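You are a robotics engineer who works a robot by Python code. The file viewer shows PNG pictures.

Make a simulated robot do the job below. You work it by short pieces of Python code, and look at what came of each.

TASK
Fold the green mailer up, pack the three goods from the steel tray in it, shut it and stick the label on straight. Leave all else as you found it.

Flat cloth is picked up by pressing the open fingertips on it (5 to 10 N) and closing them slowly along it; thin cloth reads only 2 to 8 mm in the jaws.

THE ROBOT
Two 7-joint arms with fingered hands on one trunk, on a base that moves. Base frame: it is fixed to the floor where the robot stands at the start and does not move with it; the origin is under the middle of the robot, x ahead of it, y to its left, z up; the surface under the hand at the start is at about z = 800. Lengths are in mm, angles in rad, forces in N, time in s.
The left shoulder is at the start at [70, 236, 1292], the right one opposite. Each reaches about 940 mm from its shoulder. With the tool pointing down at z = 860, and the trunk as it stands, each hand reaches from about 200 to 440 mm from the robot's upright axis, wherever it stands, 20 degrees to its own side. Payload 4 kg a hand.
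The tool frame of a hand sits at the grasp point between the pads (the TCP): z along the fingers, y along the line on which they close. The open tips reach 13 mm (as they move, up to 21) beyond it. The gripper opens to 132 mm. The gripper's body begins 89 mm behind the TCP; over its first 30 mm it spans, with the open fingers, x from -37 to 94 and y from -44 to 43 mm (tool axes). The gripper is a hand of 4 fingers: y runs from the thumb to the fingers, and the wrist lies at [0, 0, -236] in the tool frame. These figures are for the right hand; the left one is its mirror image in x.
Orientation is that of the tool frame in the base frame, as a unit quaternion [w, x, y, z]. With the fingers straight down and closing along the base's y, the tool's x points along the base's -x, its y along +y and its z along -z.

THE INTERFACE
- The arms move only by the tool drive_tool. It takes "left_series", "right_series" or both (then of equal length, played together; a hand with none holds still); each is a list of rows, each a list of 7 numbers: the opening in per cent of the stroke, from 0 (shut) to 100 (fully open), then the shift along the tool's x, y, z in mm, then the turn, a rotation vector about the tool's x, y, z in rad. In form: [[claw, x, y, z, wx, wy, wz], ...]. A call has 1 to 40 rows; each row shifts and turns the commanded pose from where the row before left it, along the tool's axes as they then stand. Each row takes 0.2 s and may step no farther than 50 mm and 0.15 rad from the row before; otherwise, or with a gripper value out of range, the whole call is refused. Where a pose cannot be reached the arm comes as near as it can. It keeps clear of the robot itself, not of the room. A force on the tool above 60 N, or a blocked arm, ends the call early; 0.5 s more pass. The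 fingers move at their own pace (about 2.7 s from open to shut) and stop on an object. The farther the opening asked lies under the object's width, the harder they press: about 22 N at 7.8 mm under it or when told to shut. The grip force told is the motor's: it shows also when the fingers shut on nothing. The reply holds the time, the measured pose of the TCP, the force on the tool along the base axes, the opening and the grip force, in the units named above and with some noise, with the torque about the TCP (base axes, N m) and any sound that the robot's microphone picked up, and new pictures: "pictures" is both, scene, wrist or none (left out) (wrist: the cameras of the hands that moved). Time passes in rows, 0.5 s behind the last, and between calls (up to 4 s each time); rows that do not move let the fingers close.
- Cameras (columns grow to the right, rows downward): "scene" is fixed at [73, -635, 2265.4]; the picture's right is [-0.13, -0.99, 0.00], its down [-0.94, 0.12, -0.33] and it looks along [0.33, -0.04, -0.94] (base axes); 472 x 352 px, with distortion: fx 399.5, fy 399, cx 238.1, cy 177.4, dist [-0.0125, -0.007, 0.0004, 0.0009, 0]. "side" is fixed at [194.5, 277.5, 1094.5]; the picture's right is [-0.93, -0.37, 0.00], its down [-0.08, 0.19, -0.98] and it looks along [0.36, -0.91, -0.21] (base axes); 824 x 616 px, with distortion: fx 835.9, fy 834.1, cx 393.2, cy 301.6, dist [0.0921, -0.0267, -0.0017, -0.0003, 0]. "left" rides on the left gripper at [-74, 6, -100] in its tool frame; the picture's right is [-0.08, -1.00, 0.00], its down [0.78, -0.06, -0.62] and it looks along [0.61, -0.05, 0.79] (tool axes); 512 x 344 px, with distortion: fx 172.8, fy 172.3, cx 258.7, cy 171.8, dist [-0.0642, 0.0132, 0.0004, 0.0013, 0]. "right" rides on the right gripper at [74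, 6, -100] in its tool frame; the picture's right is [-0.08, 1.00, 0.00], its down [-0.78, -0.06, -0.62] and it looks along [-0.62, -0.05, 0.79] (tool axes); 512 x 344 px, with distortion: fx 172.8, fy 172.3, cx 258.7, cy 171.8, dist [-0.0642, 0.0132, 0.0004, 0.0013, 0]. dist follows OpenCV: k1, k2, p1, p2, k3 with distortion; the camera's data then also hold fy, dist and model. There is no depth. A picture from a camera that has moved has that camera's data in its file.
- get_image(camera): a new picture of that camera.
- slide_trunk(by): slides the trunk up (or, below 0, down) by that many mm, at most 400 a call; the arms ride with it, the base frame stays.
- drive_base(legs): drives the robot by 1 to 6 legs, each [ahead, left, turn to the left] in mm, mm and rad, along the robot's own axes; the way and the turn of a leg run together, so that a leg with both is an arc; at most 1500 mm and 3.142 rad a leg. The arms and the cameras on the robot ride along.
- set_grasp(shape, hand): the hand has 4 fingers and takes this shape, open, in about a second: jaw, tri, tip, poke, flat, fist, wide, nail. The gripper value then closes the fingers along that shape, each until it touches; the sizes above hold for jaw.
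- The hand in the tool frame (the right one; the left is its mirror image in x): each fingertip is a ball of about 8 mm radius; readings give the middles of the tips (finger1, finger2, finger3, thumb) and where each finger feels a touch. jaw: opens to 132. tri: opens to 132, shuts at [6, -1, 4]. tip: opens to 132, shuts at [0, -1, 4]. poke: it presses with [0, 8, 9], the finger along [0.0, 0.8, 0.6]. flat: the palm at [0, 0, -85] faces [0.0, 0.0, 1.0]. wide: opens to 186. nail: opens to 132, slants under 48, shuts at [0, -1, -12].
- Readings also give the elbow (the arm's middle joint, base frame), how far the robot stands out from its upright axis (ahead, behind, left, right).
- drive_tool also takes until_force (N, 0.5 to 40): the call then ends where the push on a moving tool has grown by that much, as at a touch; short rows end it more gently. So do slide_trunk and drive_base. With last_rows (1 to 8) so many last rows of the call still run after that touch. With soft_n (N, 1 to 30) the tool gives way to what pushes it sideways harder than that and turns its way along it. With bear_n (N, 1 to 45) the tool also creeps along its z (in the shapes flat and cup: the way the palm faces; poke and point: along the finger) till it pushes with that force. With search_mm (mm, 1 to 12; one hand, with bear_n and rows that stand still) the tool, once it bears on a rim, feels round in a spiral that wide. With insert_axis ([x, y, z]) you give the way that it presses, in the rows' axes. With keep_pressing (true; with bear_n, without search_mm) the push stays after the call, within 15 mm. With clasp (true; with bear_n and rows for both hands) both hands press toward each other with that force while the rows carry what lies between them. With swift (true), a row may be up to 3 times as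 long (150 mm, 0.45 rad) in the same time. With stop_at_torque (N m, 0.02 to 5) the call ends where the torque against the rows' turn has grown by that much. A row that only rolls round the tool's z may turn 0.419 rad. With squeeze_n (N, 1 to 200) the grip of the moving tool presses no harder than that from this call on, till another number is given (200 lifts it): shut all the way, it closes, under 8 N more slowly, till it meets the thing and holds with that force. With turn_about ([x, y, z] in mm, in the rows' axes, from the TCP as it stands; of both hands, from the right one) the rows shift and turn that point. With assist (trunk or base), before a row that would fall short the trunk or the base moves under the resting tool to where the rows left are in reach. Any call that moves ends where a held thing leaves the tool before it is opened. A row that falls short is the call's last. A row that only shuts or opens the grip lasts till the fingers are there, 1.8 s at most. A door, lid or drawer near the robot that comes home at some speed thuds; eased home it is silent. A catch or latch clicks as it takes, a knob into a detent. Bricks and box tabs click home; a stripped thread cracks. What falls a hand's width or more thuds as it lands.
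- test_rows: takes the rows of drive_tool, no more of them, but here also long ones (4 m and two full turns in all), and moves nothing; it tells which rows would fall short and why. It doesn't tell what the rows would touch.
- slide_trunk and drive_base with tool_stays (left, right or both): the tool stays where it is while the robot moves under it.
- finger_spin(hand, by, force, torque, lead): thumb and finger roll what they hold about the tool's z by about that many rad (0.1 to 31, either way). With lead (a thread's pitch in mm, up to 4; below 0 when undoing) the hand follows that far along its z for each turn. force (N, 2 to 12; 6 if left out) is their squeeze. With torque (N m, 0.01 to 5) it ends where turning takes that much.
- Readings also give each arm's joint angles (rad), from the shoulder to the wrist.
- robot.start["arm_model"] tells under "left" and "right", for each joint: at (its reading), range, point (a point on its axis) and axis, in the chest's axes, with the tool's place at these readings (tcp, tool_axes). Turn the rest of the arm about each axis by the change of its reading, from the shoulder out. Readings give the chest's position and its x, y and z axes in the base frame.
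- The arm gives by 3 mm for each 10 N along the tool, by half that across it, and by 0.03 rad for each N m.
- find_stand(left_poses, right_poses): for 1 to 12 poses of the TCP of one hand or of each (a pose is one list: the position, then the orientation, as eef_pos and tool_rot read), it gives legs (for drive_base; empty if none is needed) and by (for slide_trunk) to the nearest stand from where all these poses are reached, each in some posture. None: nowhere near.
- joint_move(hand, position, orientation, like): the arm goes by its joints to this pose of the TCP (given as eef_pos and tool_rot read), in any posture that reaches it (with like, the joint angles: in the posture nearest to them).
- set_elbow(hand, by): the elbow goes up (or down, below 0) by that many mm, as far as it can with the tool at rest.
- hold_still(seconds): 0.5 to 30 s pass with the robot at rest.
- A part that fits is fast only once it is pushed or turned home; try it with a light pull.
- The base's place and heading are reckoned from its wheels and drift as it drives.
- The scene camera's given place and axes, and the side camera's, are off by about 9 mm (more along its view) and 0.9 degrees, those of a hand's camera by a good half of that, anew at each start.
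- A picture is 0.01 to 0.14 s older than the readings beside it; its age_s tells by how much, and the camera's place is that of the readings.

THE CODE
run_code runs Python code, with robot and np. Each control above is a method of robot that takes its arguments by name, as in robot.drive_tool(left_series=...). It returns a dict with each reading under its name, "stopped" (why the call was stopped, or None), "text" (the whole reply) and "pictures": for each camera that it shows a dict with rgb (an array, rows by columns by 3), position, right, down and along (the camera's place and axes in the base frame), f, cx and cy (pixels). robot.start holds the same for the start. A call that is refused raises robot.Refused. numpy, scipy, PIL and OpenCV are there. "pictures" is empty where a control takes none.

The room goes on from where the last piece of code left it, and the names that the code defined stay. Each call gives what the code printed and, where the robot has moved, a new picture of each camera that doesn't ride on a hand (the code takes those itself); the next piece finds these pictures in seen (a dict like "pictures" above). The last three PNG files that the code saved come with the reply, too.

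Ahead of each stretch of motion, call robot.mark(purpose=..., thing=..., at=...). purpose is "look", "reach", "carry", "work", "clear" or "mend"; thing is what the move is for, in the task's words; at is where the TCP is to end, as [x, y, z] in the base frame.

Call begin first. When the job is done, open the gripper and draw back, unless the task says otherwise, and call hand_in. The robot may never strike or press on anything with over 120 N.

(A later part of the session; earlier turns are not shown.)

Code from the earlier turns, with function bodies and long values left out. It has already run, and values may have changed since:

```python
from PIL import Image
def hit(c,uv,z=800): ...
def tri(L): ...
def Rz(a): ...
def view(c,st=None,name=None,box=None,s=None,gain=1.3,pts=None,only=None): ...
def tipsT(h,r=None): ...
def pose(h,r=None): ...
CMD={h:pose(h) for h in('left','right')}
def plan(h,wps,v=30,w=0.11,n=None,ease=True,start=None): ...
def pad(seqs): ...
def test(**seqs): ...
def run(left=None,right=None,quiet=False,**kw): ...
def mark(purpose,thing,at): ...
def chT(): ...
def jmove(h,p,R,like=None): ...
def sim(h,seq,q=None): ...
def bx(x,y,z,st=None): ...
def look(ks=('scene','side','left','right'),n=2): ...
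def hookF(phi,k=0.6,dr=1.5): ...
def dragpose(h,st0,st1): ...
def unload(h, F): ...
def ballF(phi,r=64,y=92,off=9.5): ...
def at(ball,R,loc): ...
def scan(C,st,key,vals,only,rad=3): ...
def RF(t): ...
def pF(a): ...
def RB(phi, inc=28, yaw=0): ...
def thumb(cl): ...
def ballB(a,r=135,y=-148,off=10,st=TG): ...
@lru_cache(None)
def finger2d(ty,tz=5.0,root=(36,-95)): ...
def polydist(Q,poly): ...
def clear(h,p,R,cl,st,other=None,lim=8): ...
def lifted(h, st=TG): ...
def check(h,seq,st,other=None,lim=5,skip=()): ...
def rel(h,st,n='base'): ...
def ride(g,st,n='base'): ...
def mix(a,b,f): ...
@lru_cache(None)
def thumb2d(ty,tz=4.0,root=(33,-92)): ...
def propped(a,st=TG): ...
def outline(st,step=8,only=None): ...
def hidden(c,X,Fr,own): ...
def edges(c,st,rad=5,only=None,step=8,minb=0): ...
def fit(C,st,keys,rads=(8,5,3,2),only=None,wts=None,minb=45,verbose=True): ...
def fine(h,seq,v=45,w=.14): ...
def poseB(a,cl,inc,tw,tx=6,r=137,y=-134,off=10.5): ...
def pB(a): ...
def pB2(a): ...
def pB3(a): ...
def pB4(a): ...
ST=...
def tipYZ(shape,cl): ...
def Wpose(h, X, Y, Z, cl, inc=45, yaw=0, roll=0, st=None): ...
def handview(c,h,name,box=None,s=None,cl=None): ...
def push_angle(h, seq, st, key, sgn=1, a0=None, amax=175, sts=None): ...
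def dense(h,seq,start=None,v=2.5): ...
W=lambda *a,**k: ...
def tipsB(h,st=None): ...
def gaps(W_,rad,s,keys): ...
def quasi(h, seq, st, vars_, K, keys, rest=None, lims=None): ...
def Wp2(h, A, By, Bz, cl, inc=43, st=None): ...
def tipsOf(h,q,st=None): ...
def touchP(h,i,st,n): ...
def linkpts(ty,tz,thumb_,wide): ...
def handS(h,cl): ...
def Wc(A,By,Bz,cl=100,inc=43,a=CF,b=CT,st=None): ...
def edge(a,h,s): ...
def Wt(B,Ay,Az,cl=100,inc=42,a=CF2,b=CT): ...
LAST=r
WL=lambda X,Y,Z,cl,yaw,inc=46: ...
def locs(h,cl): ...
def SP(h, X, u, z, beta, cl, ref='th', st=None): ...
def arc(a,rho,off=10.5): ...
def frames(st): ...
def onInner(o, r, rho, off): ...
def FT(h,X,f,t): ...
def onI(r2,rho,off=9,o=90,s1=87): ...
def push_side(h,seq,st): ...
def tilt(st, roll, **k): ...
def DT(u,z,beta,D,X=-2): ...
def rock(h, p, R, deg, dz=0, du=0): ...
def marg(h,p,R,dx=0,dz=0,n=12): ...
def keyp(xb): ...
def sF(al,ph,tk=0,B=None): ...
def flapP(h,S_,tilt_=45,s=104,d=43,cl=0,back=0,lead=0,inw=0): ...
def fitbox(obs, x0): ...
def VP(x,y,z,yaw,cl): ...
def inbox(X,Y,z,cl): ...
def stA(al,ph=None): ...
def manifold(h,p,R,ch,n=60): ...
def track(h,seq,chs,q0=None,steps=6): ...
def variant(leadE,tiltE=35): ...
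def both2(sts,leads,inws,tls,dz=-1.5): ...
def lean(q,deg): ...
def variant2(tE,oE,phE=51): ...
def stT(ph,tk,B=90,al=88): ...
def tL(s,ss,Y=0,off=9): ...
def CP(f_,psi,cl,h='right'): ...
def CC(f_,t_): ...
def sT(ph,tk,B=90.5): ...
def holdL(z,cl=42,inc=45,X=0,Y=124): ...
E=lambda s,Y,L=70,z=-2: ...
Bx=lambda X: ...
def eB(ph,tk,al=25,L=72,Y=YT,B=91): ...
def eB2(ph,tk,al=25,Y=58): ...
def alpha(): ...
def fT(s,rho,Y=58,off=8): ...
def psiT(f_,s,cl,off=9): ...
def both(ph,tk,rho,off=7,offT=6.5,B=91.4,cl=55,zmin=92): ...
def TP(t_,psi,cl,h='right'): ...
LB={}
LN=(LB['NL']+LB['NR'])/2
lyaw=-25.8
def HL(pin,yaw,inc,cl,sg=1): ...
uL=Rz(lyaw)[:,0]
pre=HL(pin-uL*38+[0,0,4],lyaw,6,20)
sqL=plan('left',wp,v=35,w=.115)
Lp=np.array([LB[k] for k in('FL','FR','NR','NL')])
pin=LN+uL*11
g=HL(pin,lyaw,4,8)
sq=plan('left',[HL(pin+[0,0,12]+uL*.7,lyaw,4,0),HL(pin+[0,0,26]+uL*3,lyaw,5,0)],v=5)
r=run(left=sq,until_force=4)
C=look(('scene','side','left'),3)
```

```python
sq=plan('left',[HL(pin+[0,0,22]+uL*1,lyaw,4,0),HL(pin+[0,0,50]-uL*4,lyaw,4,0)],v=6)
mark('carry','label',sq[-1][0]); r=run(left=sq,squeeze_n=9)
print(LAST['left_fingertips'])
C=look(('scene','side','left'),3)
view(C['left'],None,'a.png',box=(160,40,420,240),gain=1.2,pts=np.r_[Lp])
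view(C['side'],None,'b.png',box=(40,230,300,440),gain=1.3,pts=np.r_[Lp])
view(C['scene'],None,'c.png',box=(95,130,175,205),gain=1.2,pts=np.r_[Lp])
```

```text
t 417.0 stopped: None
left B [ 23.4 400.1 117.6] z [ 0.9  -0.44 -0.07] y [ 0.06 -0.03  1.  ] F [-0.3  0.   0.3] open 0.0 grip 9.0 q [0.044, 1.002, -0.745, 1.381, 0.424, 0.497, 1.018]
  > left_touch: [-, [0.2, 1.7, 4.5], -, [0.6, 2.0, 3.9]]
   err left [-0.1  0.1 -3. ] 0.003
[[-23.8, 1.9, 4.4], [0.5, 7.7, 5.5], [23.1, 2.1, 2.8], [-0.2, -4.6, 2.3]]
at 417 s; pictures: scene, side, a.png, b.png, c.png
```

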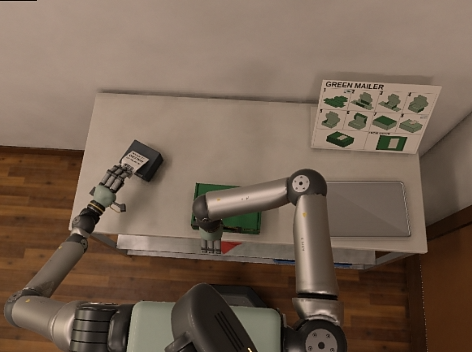

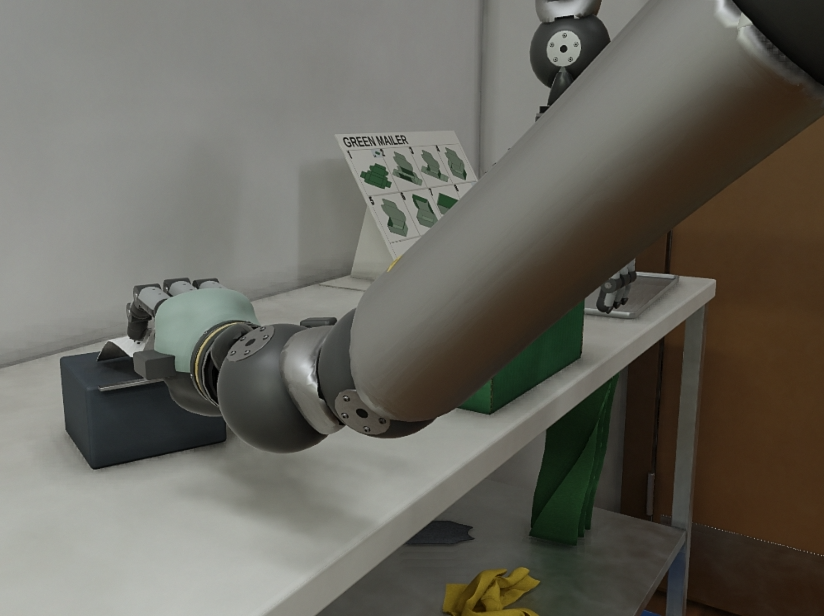

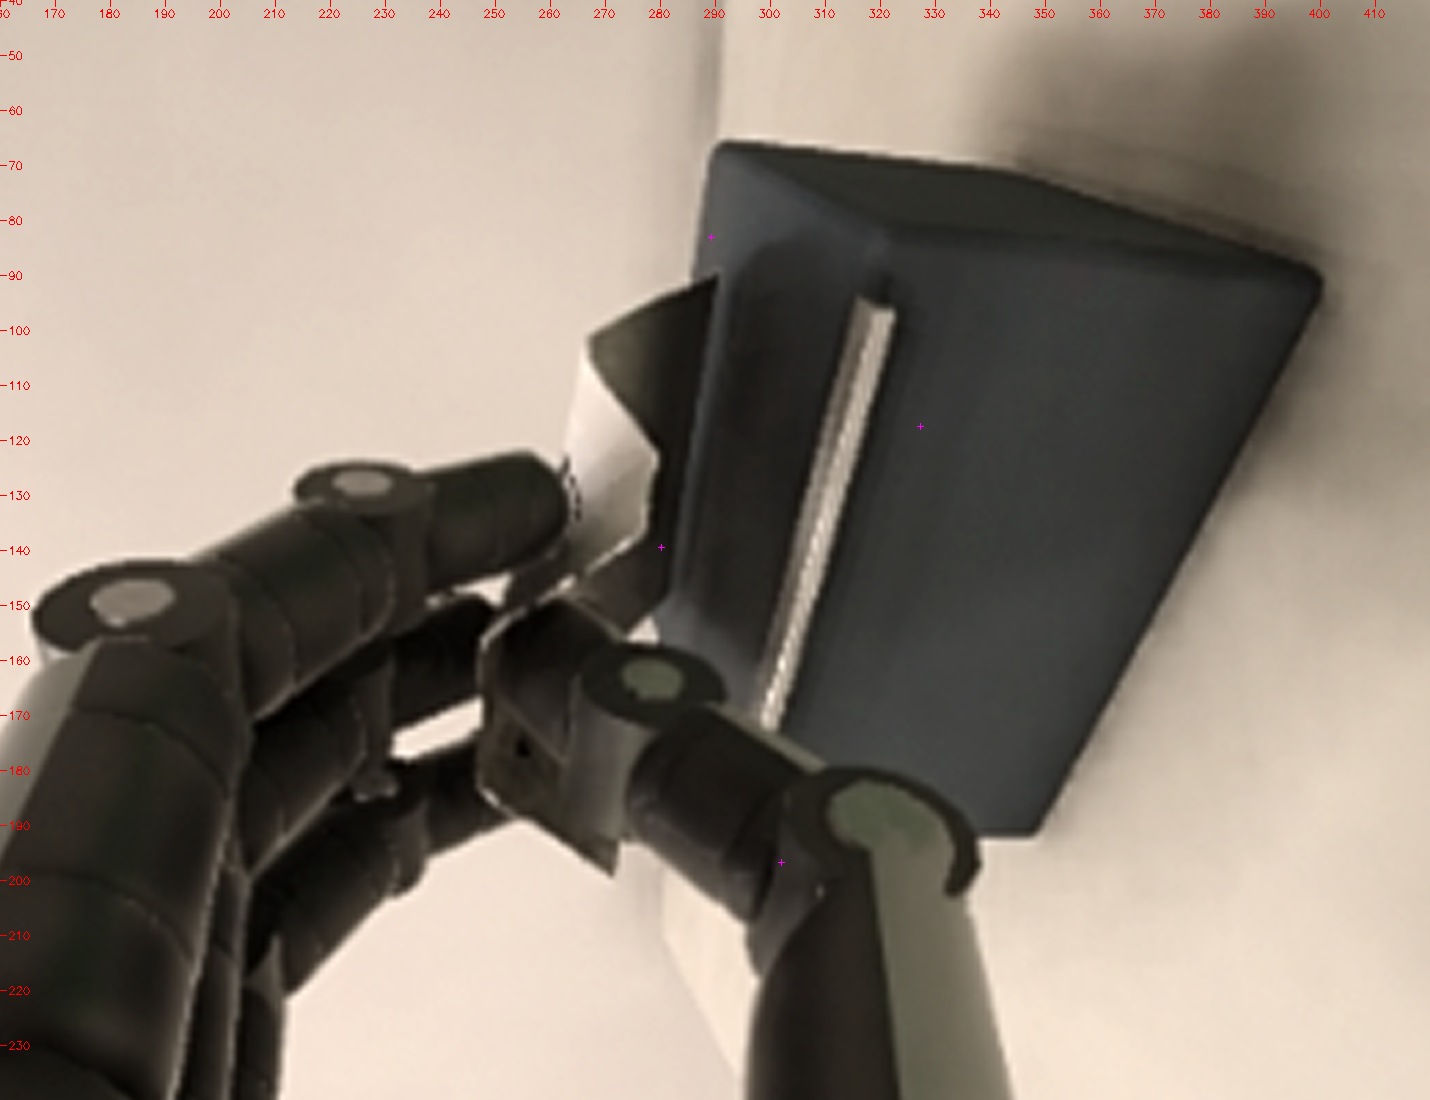

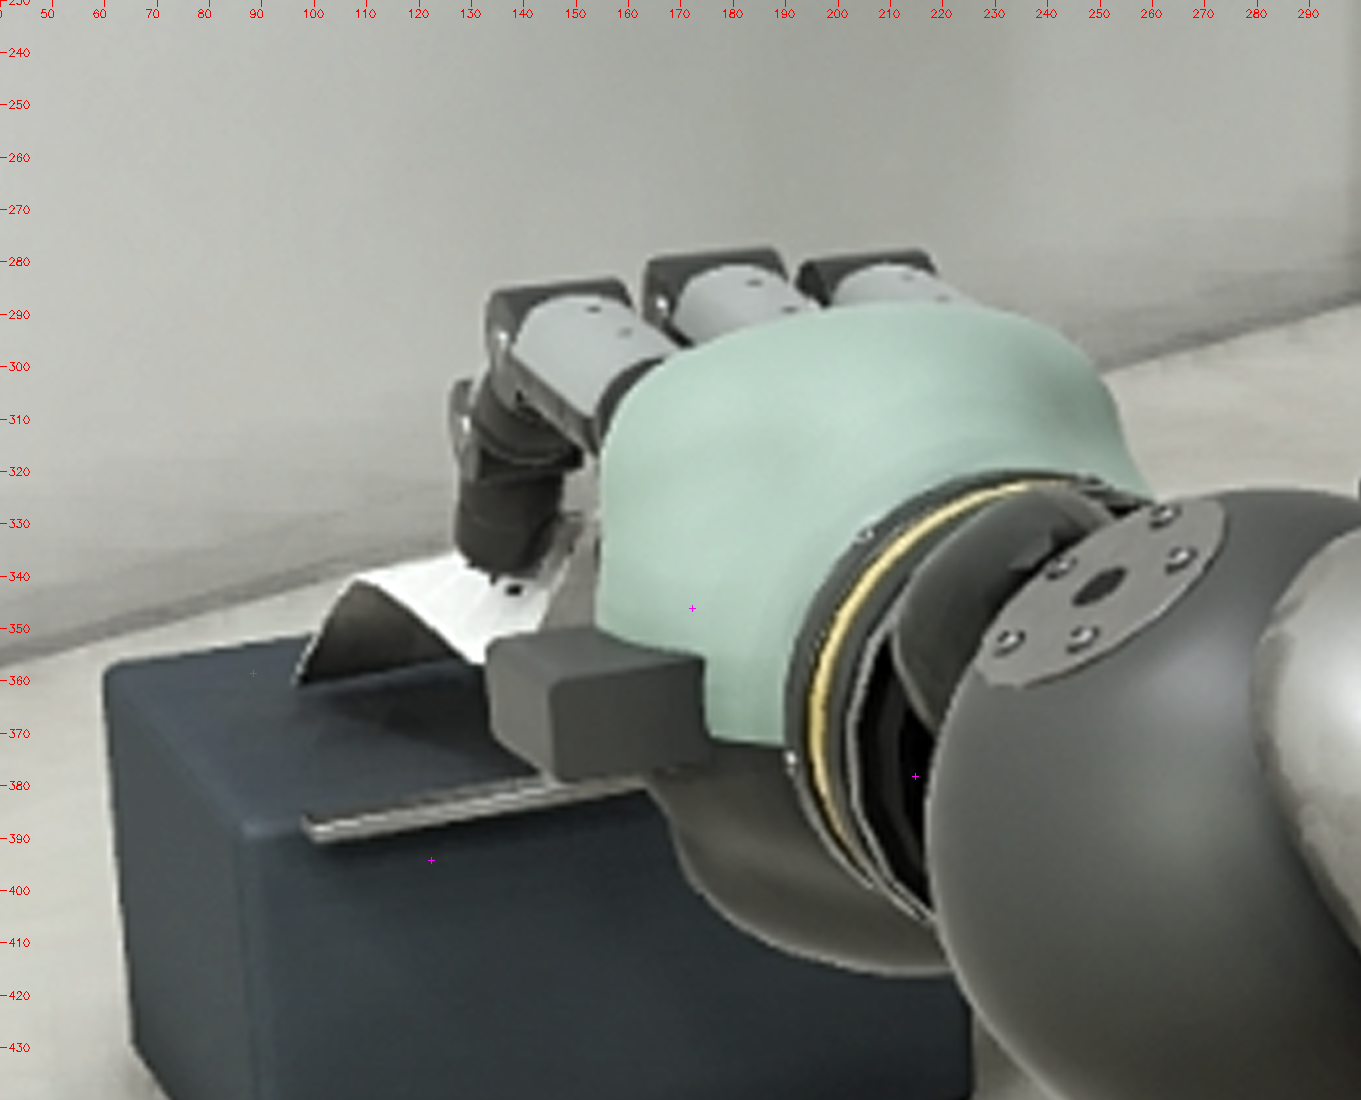

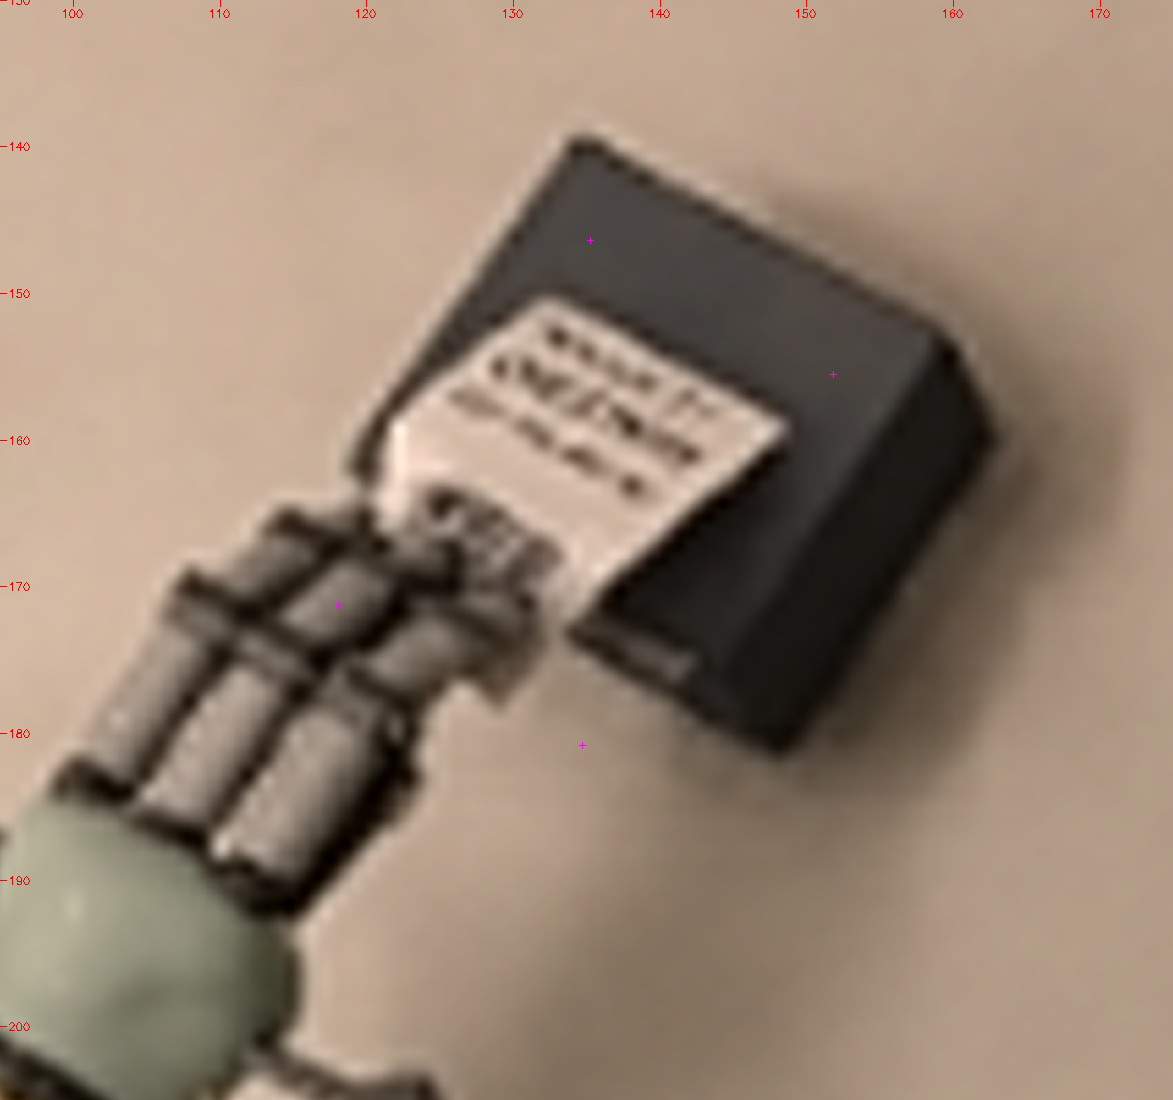

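```python
hov=HL(bx(-32,-18,160),ST['yaw'],16,0)
wp=[HL(pin+[0,0,88]-uL*16,lyaw,5,0)+(16,),HL(np.array([-45,290,172.]),-18,9,0),HL(np.array([-92,110,172.]),-7,14,0),hov+(20,)]
sqL=plan('left',wp,v=24,w=.06)
qR=CP(bx(84,-18,150),7,75)
sR_=plan('right',[(CMD['right'][0]+[25,-8,28],None,None),qR],n=14)
sqR=sR_+[sR_[-1]]*(len(sqL)-14)
check('left',sqL,ST,other=sqR,lim=60,skip=('-eB','-eF','-iL','-dL','-sL','-iR','-dR','-sR'))
o=track('left',sqL,[chT()]*len(sqL)); print(len(sqL),o[:,9].min().round(2),o[-1].round(2))
if test(left=sqL,right=sqR):
    mark('carry','label',hov[0]); r=run(left=sqL,right=sqR)
    C=look(('scene','side','left','right'),3)
    TG=np.array([bx(58,-18+38.3,76.5),bx(58,-18-38.3,76.5),bx(-58,-18-38.3,74),bx(-58,-18+38.3,74)])
    view(C['left'],None,'a.png',gain=1.2,pts=TG)
    view(C['side'],None,'b.png',box=(320,170,640,420),gain=1.3,pts=TG)
    view(C['right'],ST,'c.png',gain=1.2,pts=TG,only=['lid'])
```

```text
left clearances {'thm-F': (46.5, 25), 'thm-lid': (50.2, 25), 'thm-tuck': (50.2, 25), 'thd-disp': (50.5, 0), 'thtip-disp': (50.6, 0), 'thp-F': (51.1, 25), 'thm-disp': (53.4, 0), 'thp-lid': (55.4, 25), 'thp-tuck': (55.4, 25), 'thm-oL': (55.9, 16), 'thp-oL': (59.0, 16), 'thd-lid': (59.7, 25)}
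26 0.35 [  -0.29    0.     -0.97    1.91    0.97   -0.19   -0.29    0.      0.      0.41 -582.68  227.17  216.32 -414.05    1.95  234.43]
26 rows: every row is in reach
t 423.2 stopped: None
left B [-109.9    0.5  159.7] z [ 0.96 -0.03 -0.27] y [ 0.27 -0.01  0.96] F [ 0.2 -1.6 -0.7] open 0.0 grip 8.8 q [-0.197, 0.089, -1.087, 1.918, 1.093, -0.243, -0.225]
right B [ 89.4  -1.5 160.1] z [ 0.12  0.   -0.99] y [-0.99  0.02 -0.12] F [ 0.7 -0.3 -0.5] open 138.4 grip 0.1 q [1.662, -0.035, -2.136, 0.984, -1.075, 0.276, -0.45]
  > left_touch: [-, [0.3, 2.0, 4.0], -, [0.0, 0.8, 3.6]]
   err left [-1.1  1.2 -2. ] 0.005
   err right [ 1.2  3.6 -1.3] 0.01
at 423 s; pictures: scene, side, a.png, b.png, c.png
```

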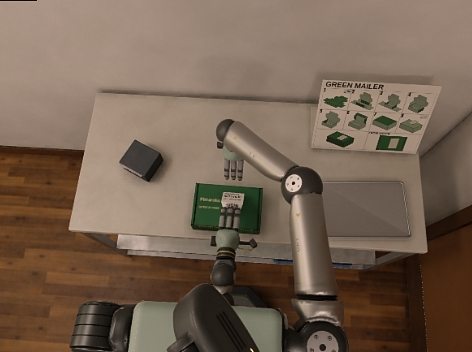

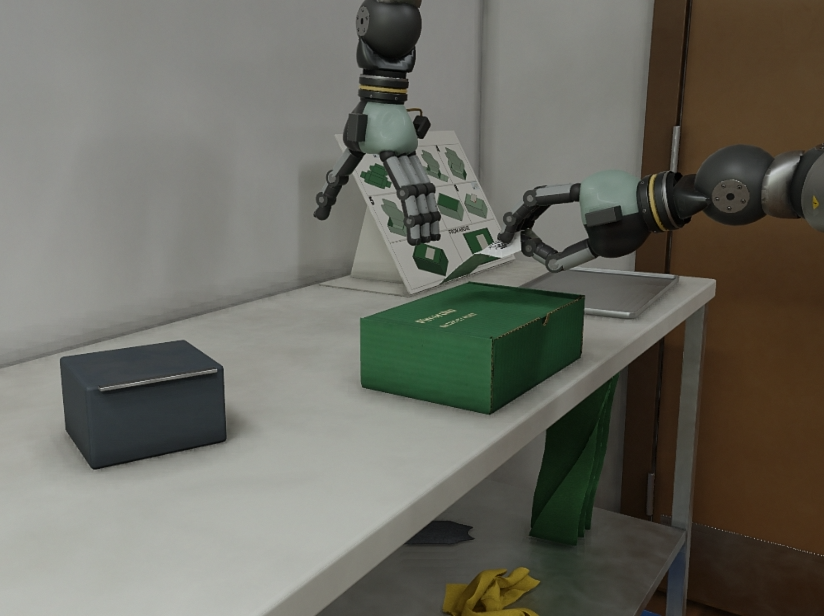

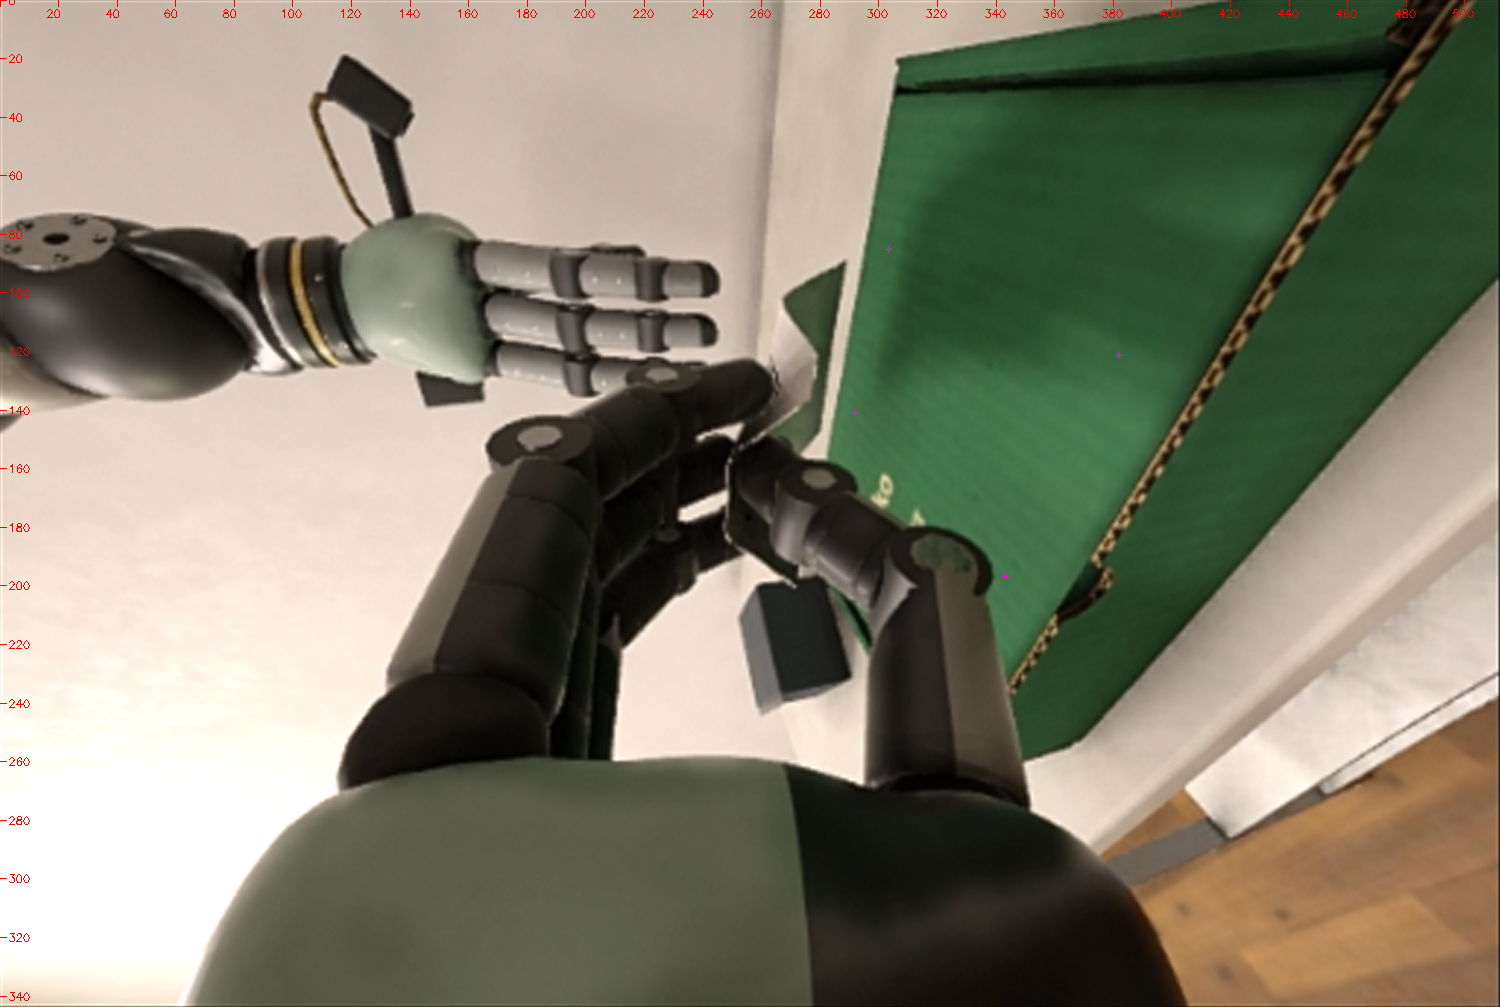

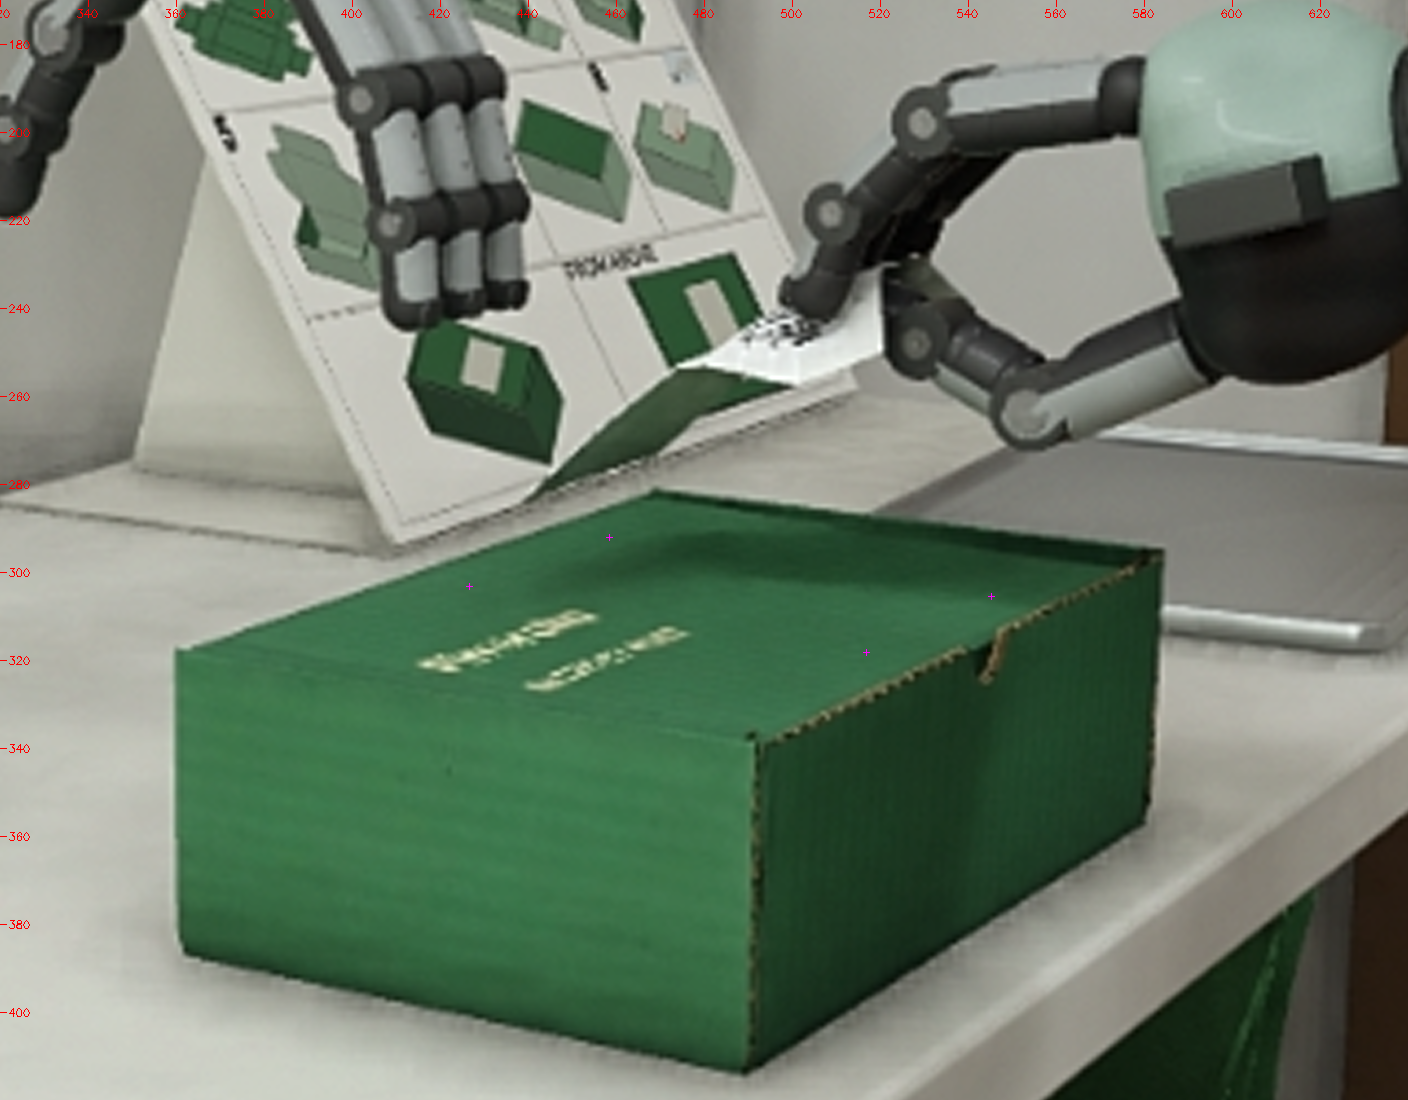

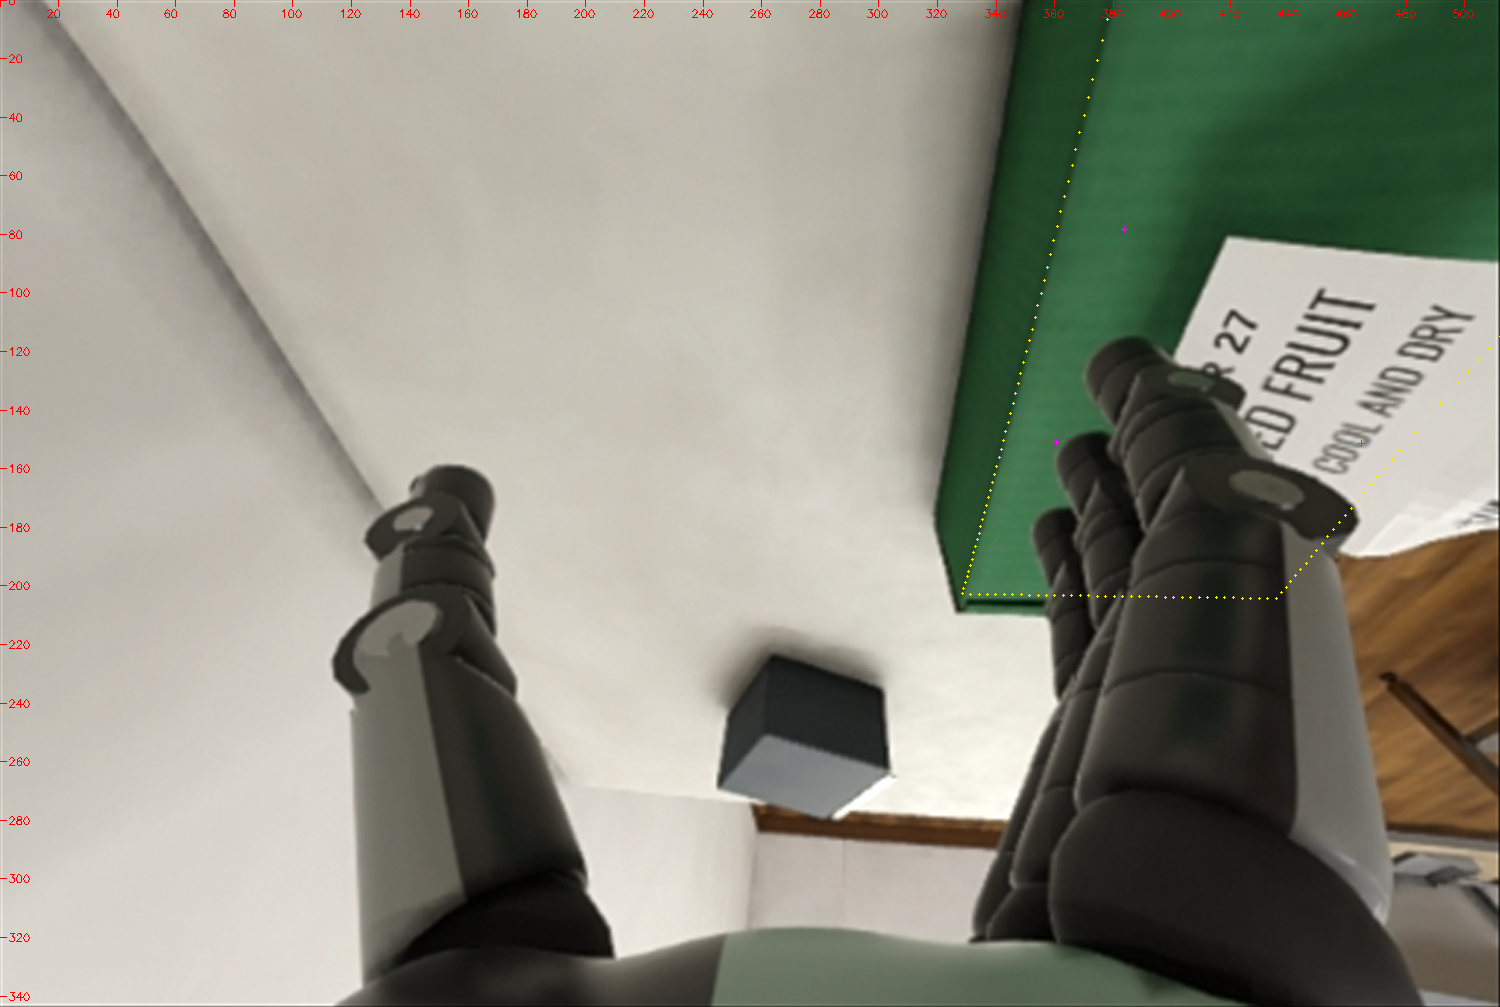

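```python
C=look(('scene','side','left','right'),6)
s3=fit(C,ST,['x','y','yaw'],rads=(3,2,1.5),only=['base','F','B','oL','oR'])
view(C['scene'],None,'a.png',box=(185,160,275,240),gain=1.25)
im1=view(C['side'],None,None,box=(425,235,535,300),s=7,gain=1.4); im2=view(C['left'],None,None,box=(250,80,305,170),s=10,gain=1.4); im3=view(C['right'],None,None,box=(380,60,490,130),s=7,gain=1.2)
W=np.zeros((960,1330,3),np.uint8); W[:455,:770]=im1; W[465:955,:770]=im3; W[:900,780:]=im2; Image.fromarray(W).save('b.png')
view(C['scene'],None,'c.png',box=(305,75,445,160),gain=1.25)
```

```text
{'x': -72.1, 'y': 17.3, 'yaw': -1.3} {'scene': 156, 'side': 242, 'left': 111, 'right': 88} med 0.2
at 423 s; pictures: a.png, b.png, c.png
```

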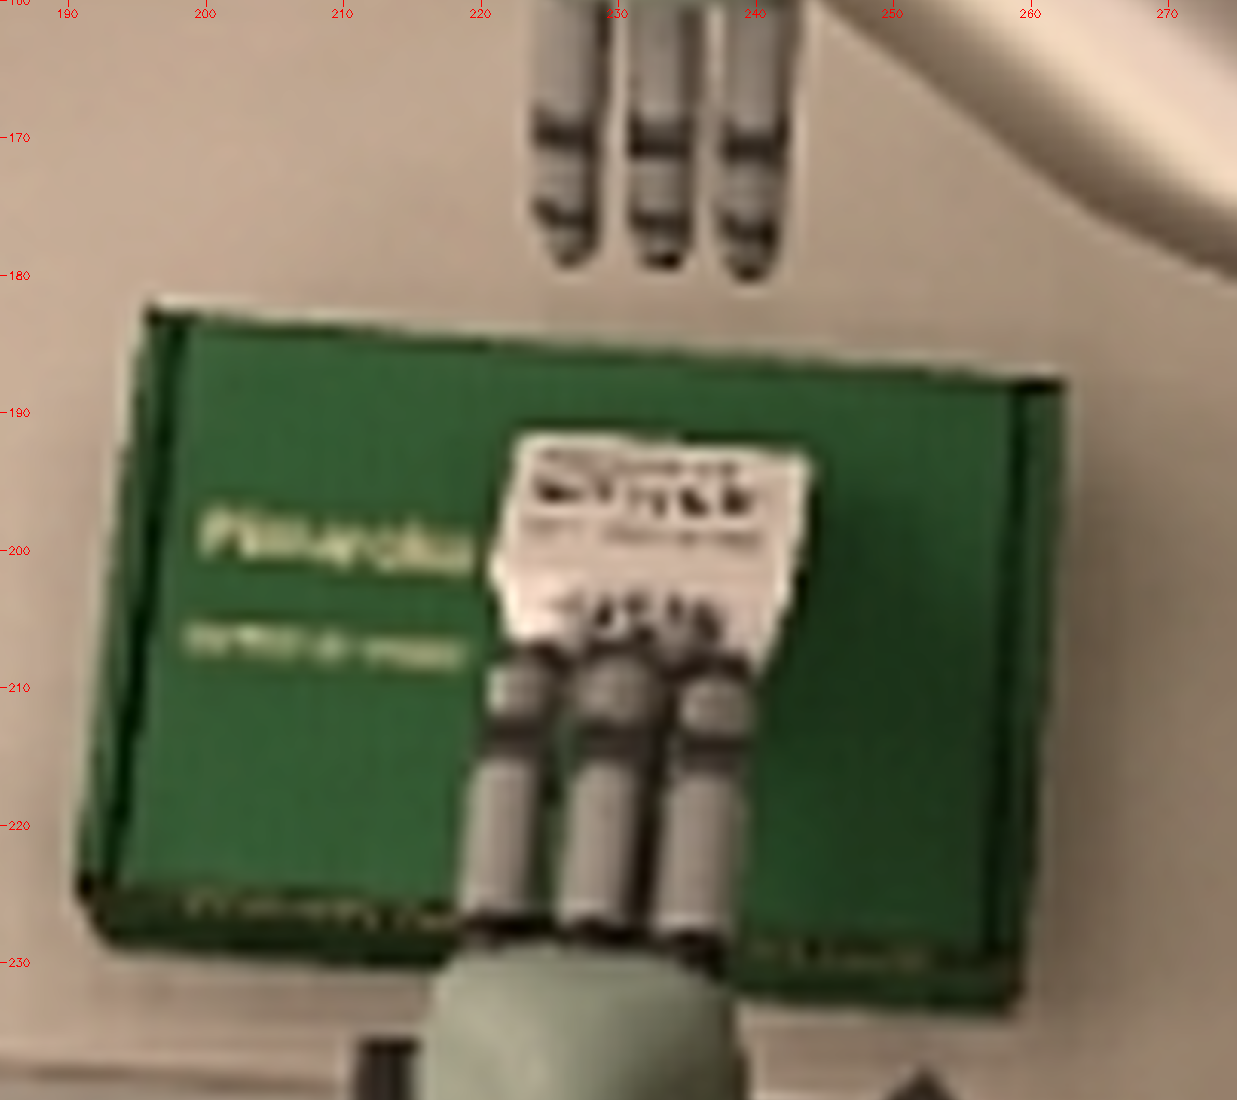

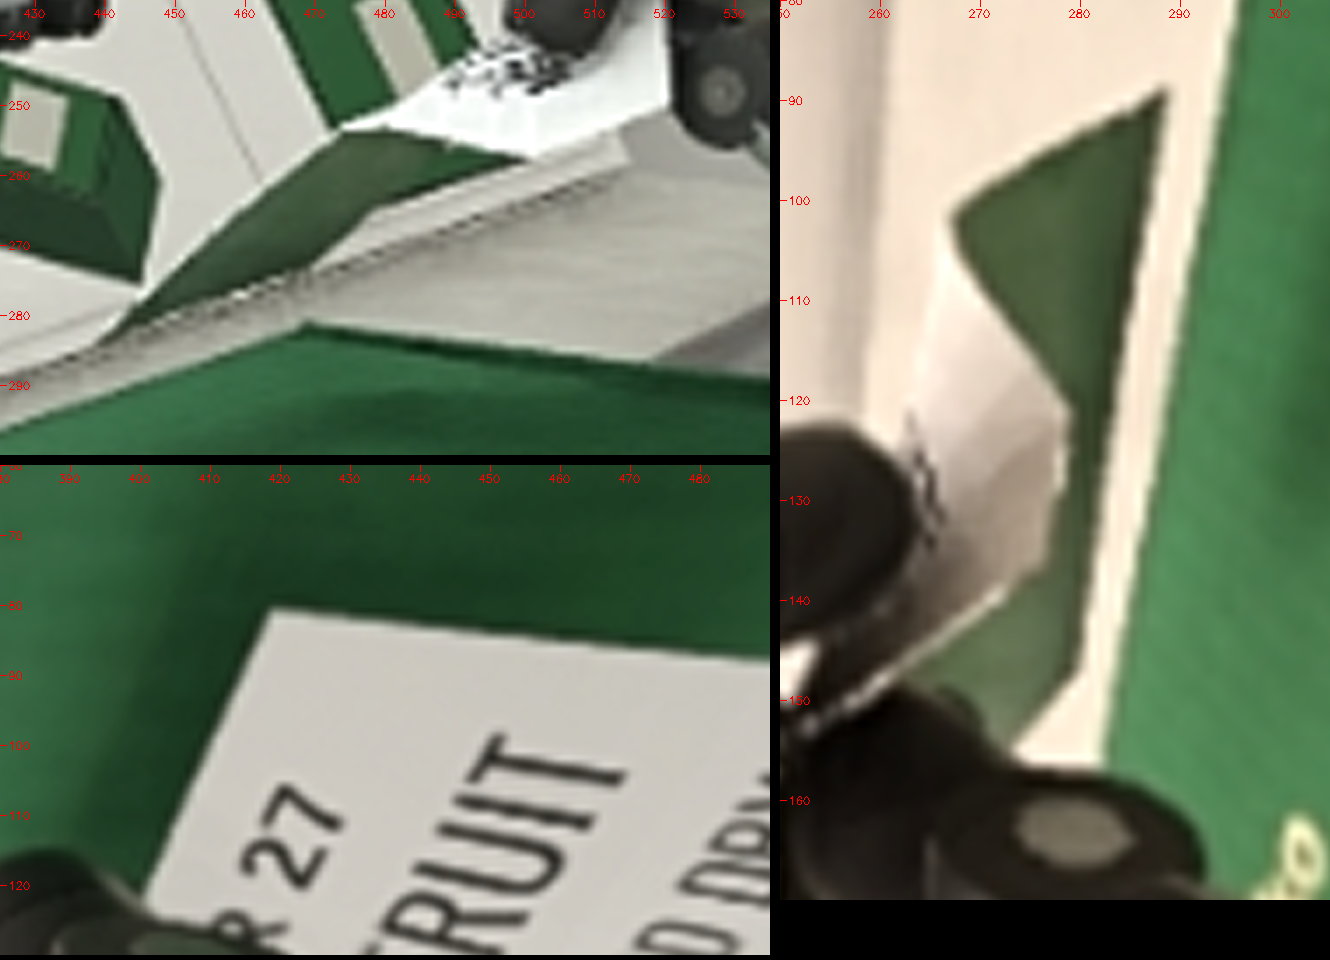

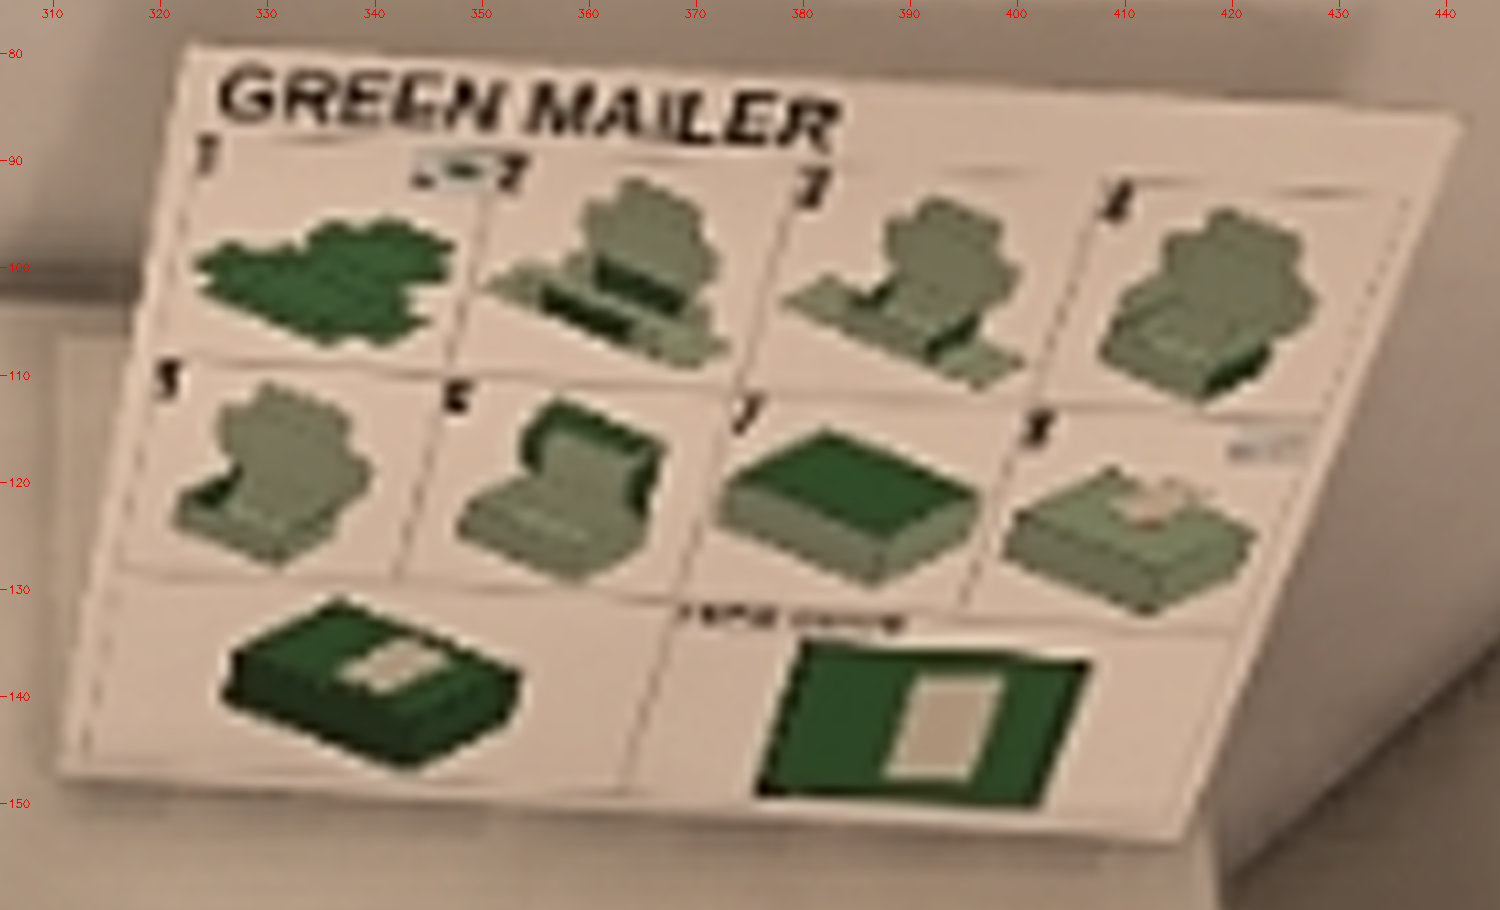

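```python
ST.update(x=s3['x'],y=s3['y'],yaw=s3['yaw'])
A=np.array
FLo=[(C['scene'],A([222.6,191.4])),(C['side'],A([438.8,284.5])),(C['left'],A([279.9,147.5]))]
FRo=[(C['scene'],A([244.1,193.0])),(C['left'],A([289.0,88.6])),(C['right'],A([418.7,80.5])),(C['side'],A([468.5,273.5]))]
for o in(FLo,FLo[:2],FRo,[FRo[0],FRo[3]],FRo[:3]):
    X,e=tri(o); print(Bx(X),e)
FLp=tri(FLo)[0]; FRp=tri(FRo)[0]
print('edge yaw',np.degrees(np.arctan2(-(Bx(FLp)-Bx(FRp))[0],(Bx(FLp)-Bx(FRp))[1])))
# edge direction from the right camera, assuming a level edge
h_=hit(C['right'],[(418.7,80.5),(400.6,120.5)],FRp[2]); d=Bx(h_[1])-Bx(h_[0]); print(Bx(h_),np.degrees(np.arctan2(-d[0],d[1])))
h_=hit(C['scene'],[(222.6,191.4),(244.1,193.0)],FRp[2]); d=Bx(h_[0])-Bx(h_[1]); print(Bx(h_),np.degrees(np.arctan2(-d[0],d[1])))
print(tipsB('left'), Bx(pose('left')[0]))
view(C['right'],ST,'a.png',gain=1.2,box=(300,0,512,230),only=['lid','B'],pts=np.array([FLp,FRp]))
```

```text
[ 43.5  18.3 100.8] [[-0.3, 0.5], [-1.0, -0.4], [-0.1, -1.1]]
[ 44.4  17.1 100.4] [[0.1, 0.3], [-1.1, -0.3]]
[ 44.5 -58.3 101.5] [[-0.5, 0.3], [-0.1, -2.8], [-1.8, 1.6], [0.3, -0.2]]
[ 45.9 -60.1 100.8] [[-0.0, -0.0], [0.0, 0.0]]
[ 44.2 -58.4 101.7] [[-0.5, 0.3], [-0.2, -2.9], [-1.3, 1.5]]
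edge yaw 0.747944189288579
[[ 43.7 -59.5 101.5]
 [ 44.5 -27.  101.5]] -1.410072899766071
[[ 45.2  17.6 101.5]
 [ 45.6 -60.1 101.5]] 0.29495636227045197
[[-32.8 -41.5 160.4]
 [-30.1 -18.4 165.3]
 [-34.1   5.4 160.9]
 [-36.3 -17.6 153.3]] [-37.4 -17.6 159.7]
at 423 s; pictures: a.png
```

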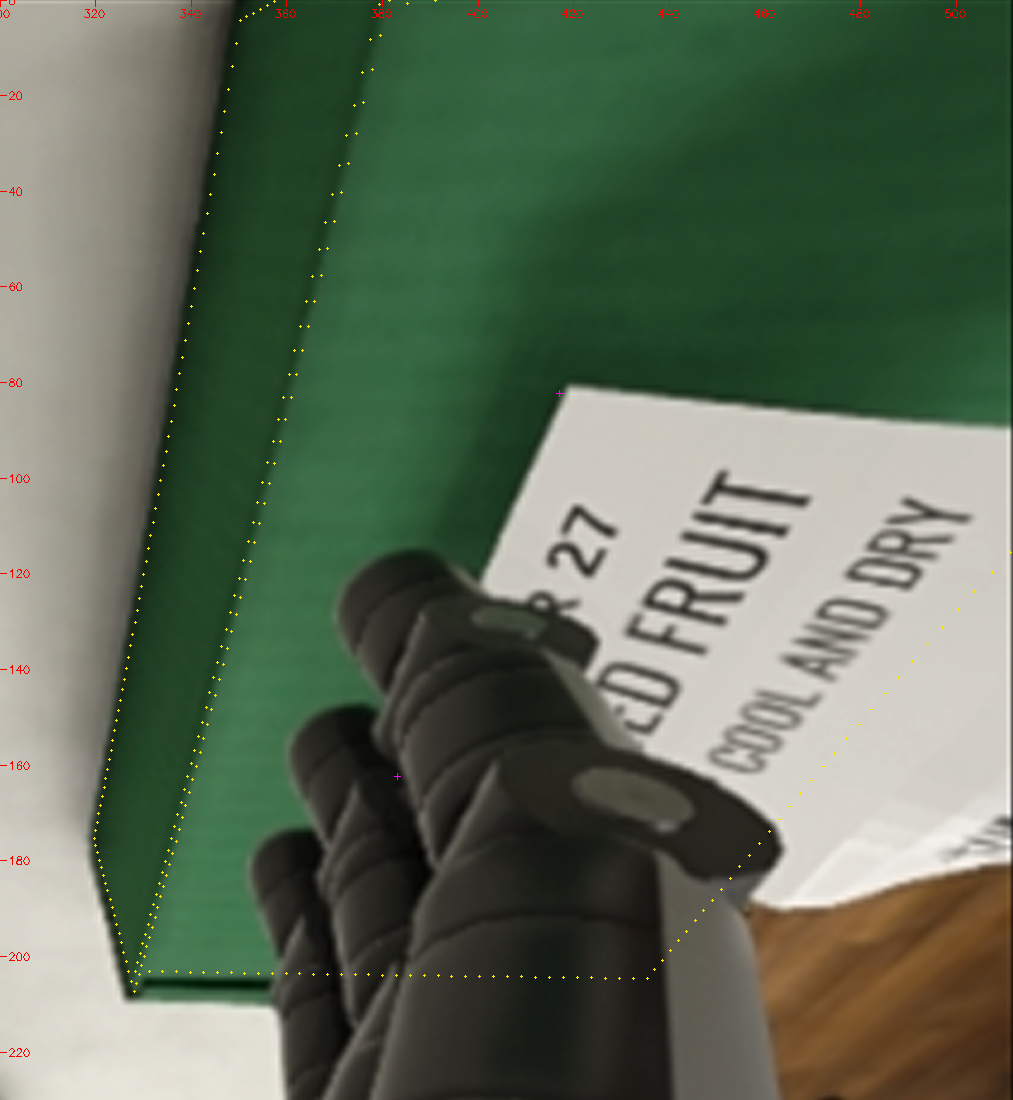

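```python
ly=ST['yaw']+.8
td=HL(bx(-18,-15.6,135),ly,16,0)
sq=plan('left',[HL(bx(-21,-16,147),ly,16,0)+(8,),td+(4,)])
for pz,inc in[(114,20),(114,24),(117,22)]:
    print(pz,inc,{k:v for k,v in clear('left',*HL(bx(-36,-16,pz),ly,inc,0),ST,lim=12).items()})
if test(left=sq):
    mark('carry','label',td[0]); r=run(left=sq)
    C=look(('scene','side','left','right'),4); print(tipsB('left'))
    TG=np.array([bx(58,-17+38.3,76.5),bx(58,-17-38.3,76.5),bx(-58,-17-38.3,74),bx(-58,-17+38.3,74)])
    view(C['left'],None,'a.png',box=(220,20,420,220),gain=1.3,pts=TG)
    view(C['side'],None,'b.png',box=(390,210,600,350),gain=1.4,pts=TG)
    view(C['right'],ST,'c.png',gain=1.2,box=(300,0,512,230),pts=TG,only=['lid'])
```

```text
114 20 {'thm-F': 6.2, 'thm-lid': 10.7, 'thm-tuck': 10.7}
114 24 {'thm-F': 9.8}
117 22 {'thm-F': 10.9}
7 rows: every row is in reach
t 425.5 stopped: None
left B [-96.8   2.3 134.5] z [ 0.96 -0.01 -0.28] y [ 0.28 -0.    0.96] F [-0.3  0.   0. ] open 0.0 grip 9.1 q [-0.176, 0.075, -1.054, 1.82, 1.063, -0.223, -0.145]
  > left_touch: [-, [0.6, 2.4, 3.5], -, [-0.3, 1.4, 3.9]]
   err left [-2.2  0.1 -2.2] 0.002
[[-19.3 -39.3 135.1]
 [-17.  -16.2 140.1]
 [-21.4   7.6 135.8]
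 [-23.2 -15.5 128.1]]
at 426 s; pictures: scene, side, a.png, b.png, c.png
```

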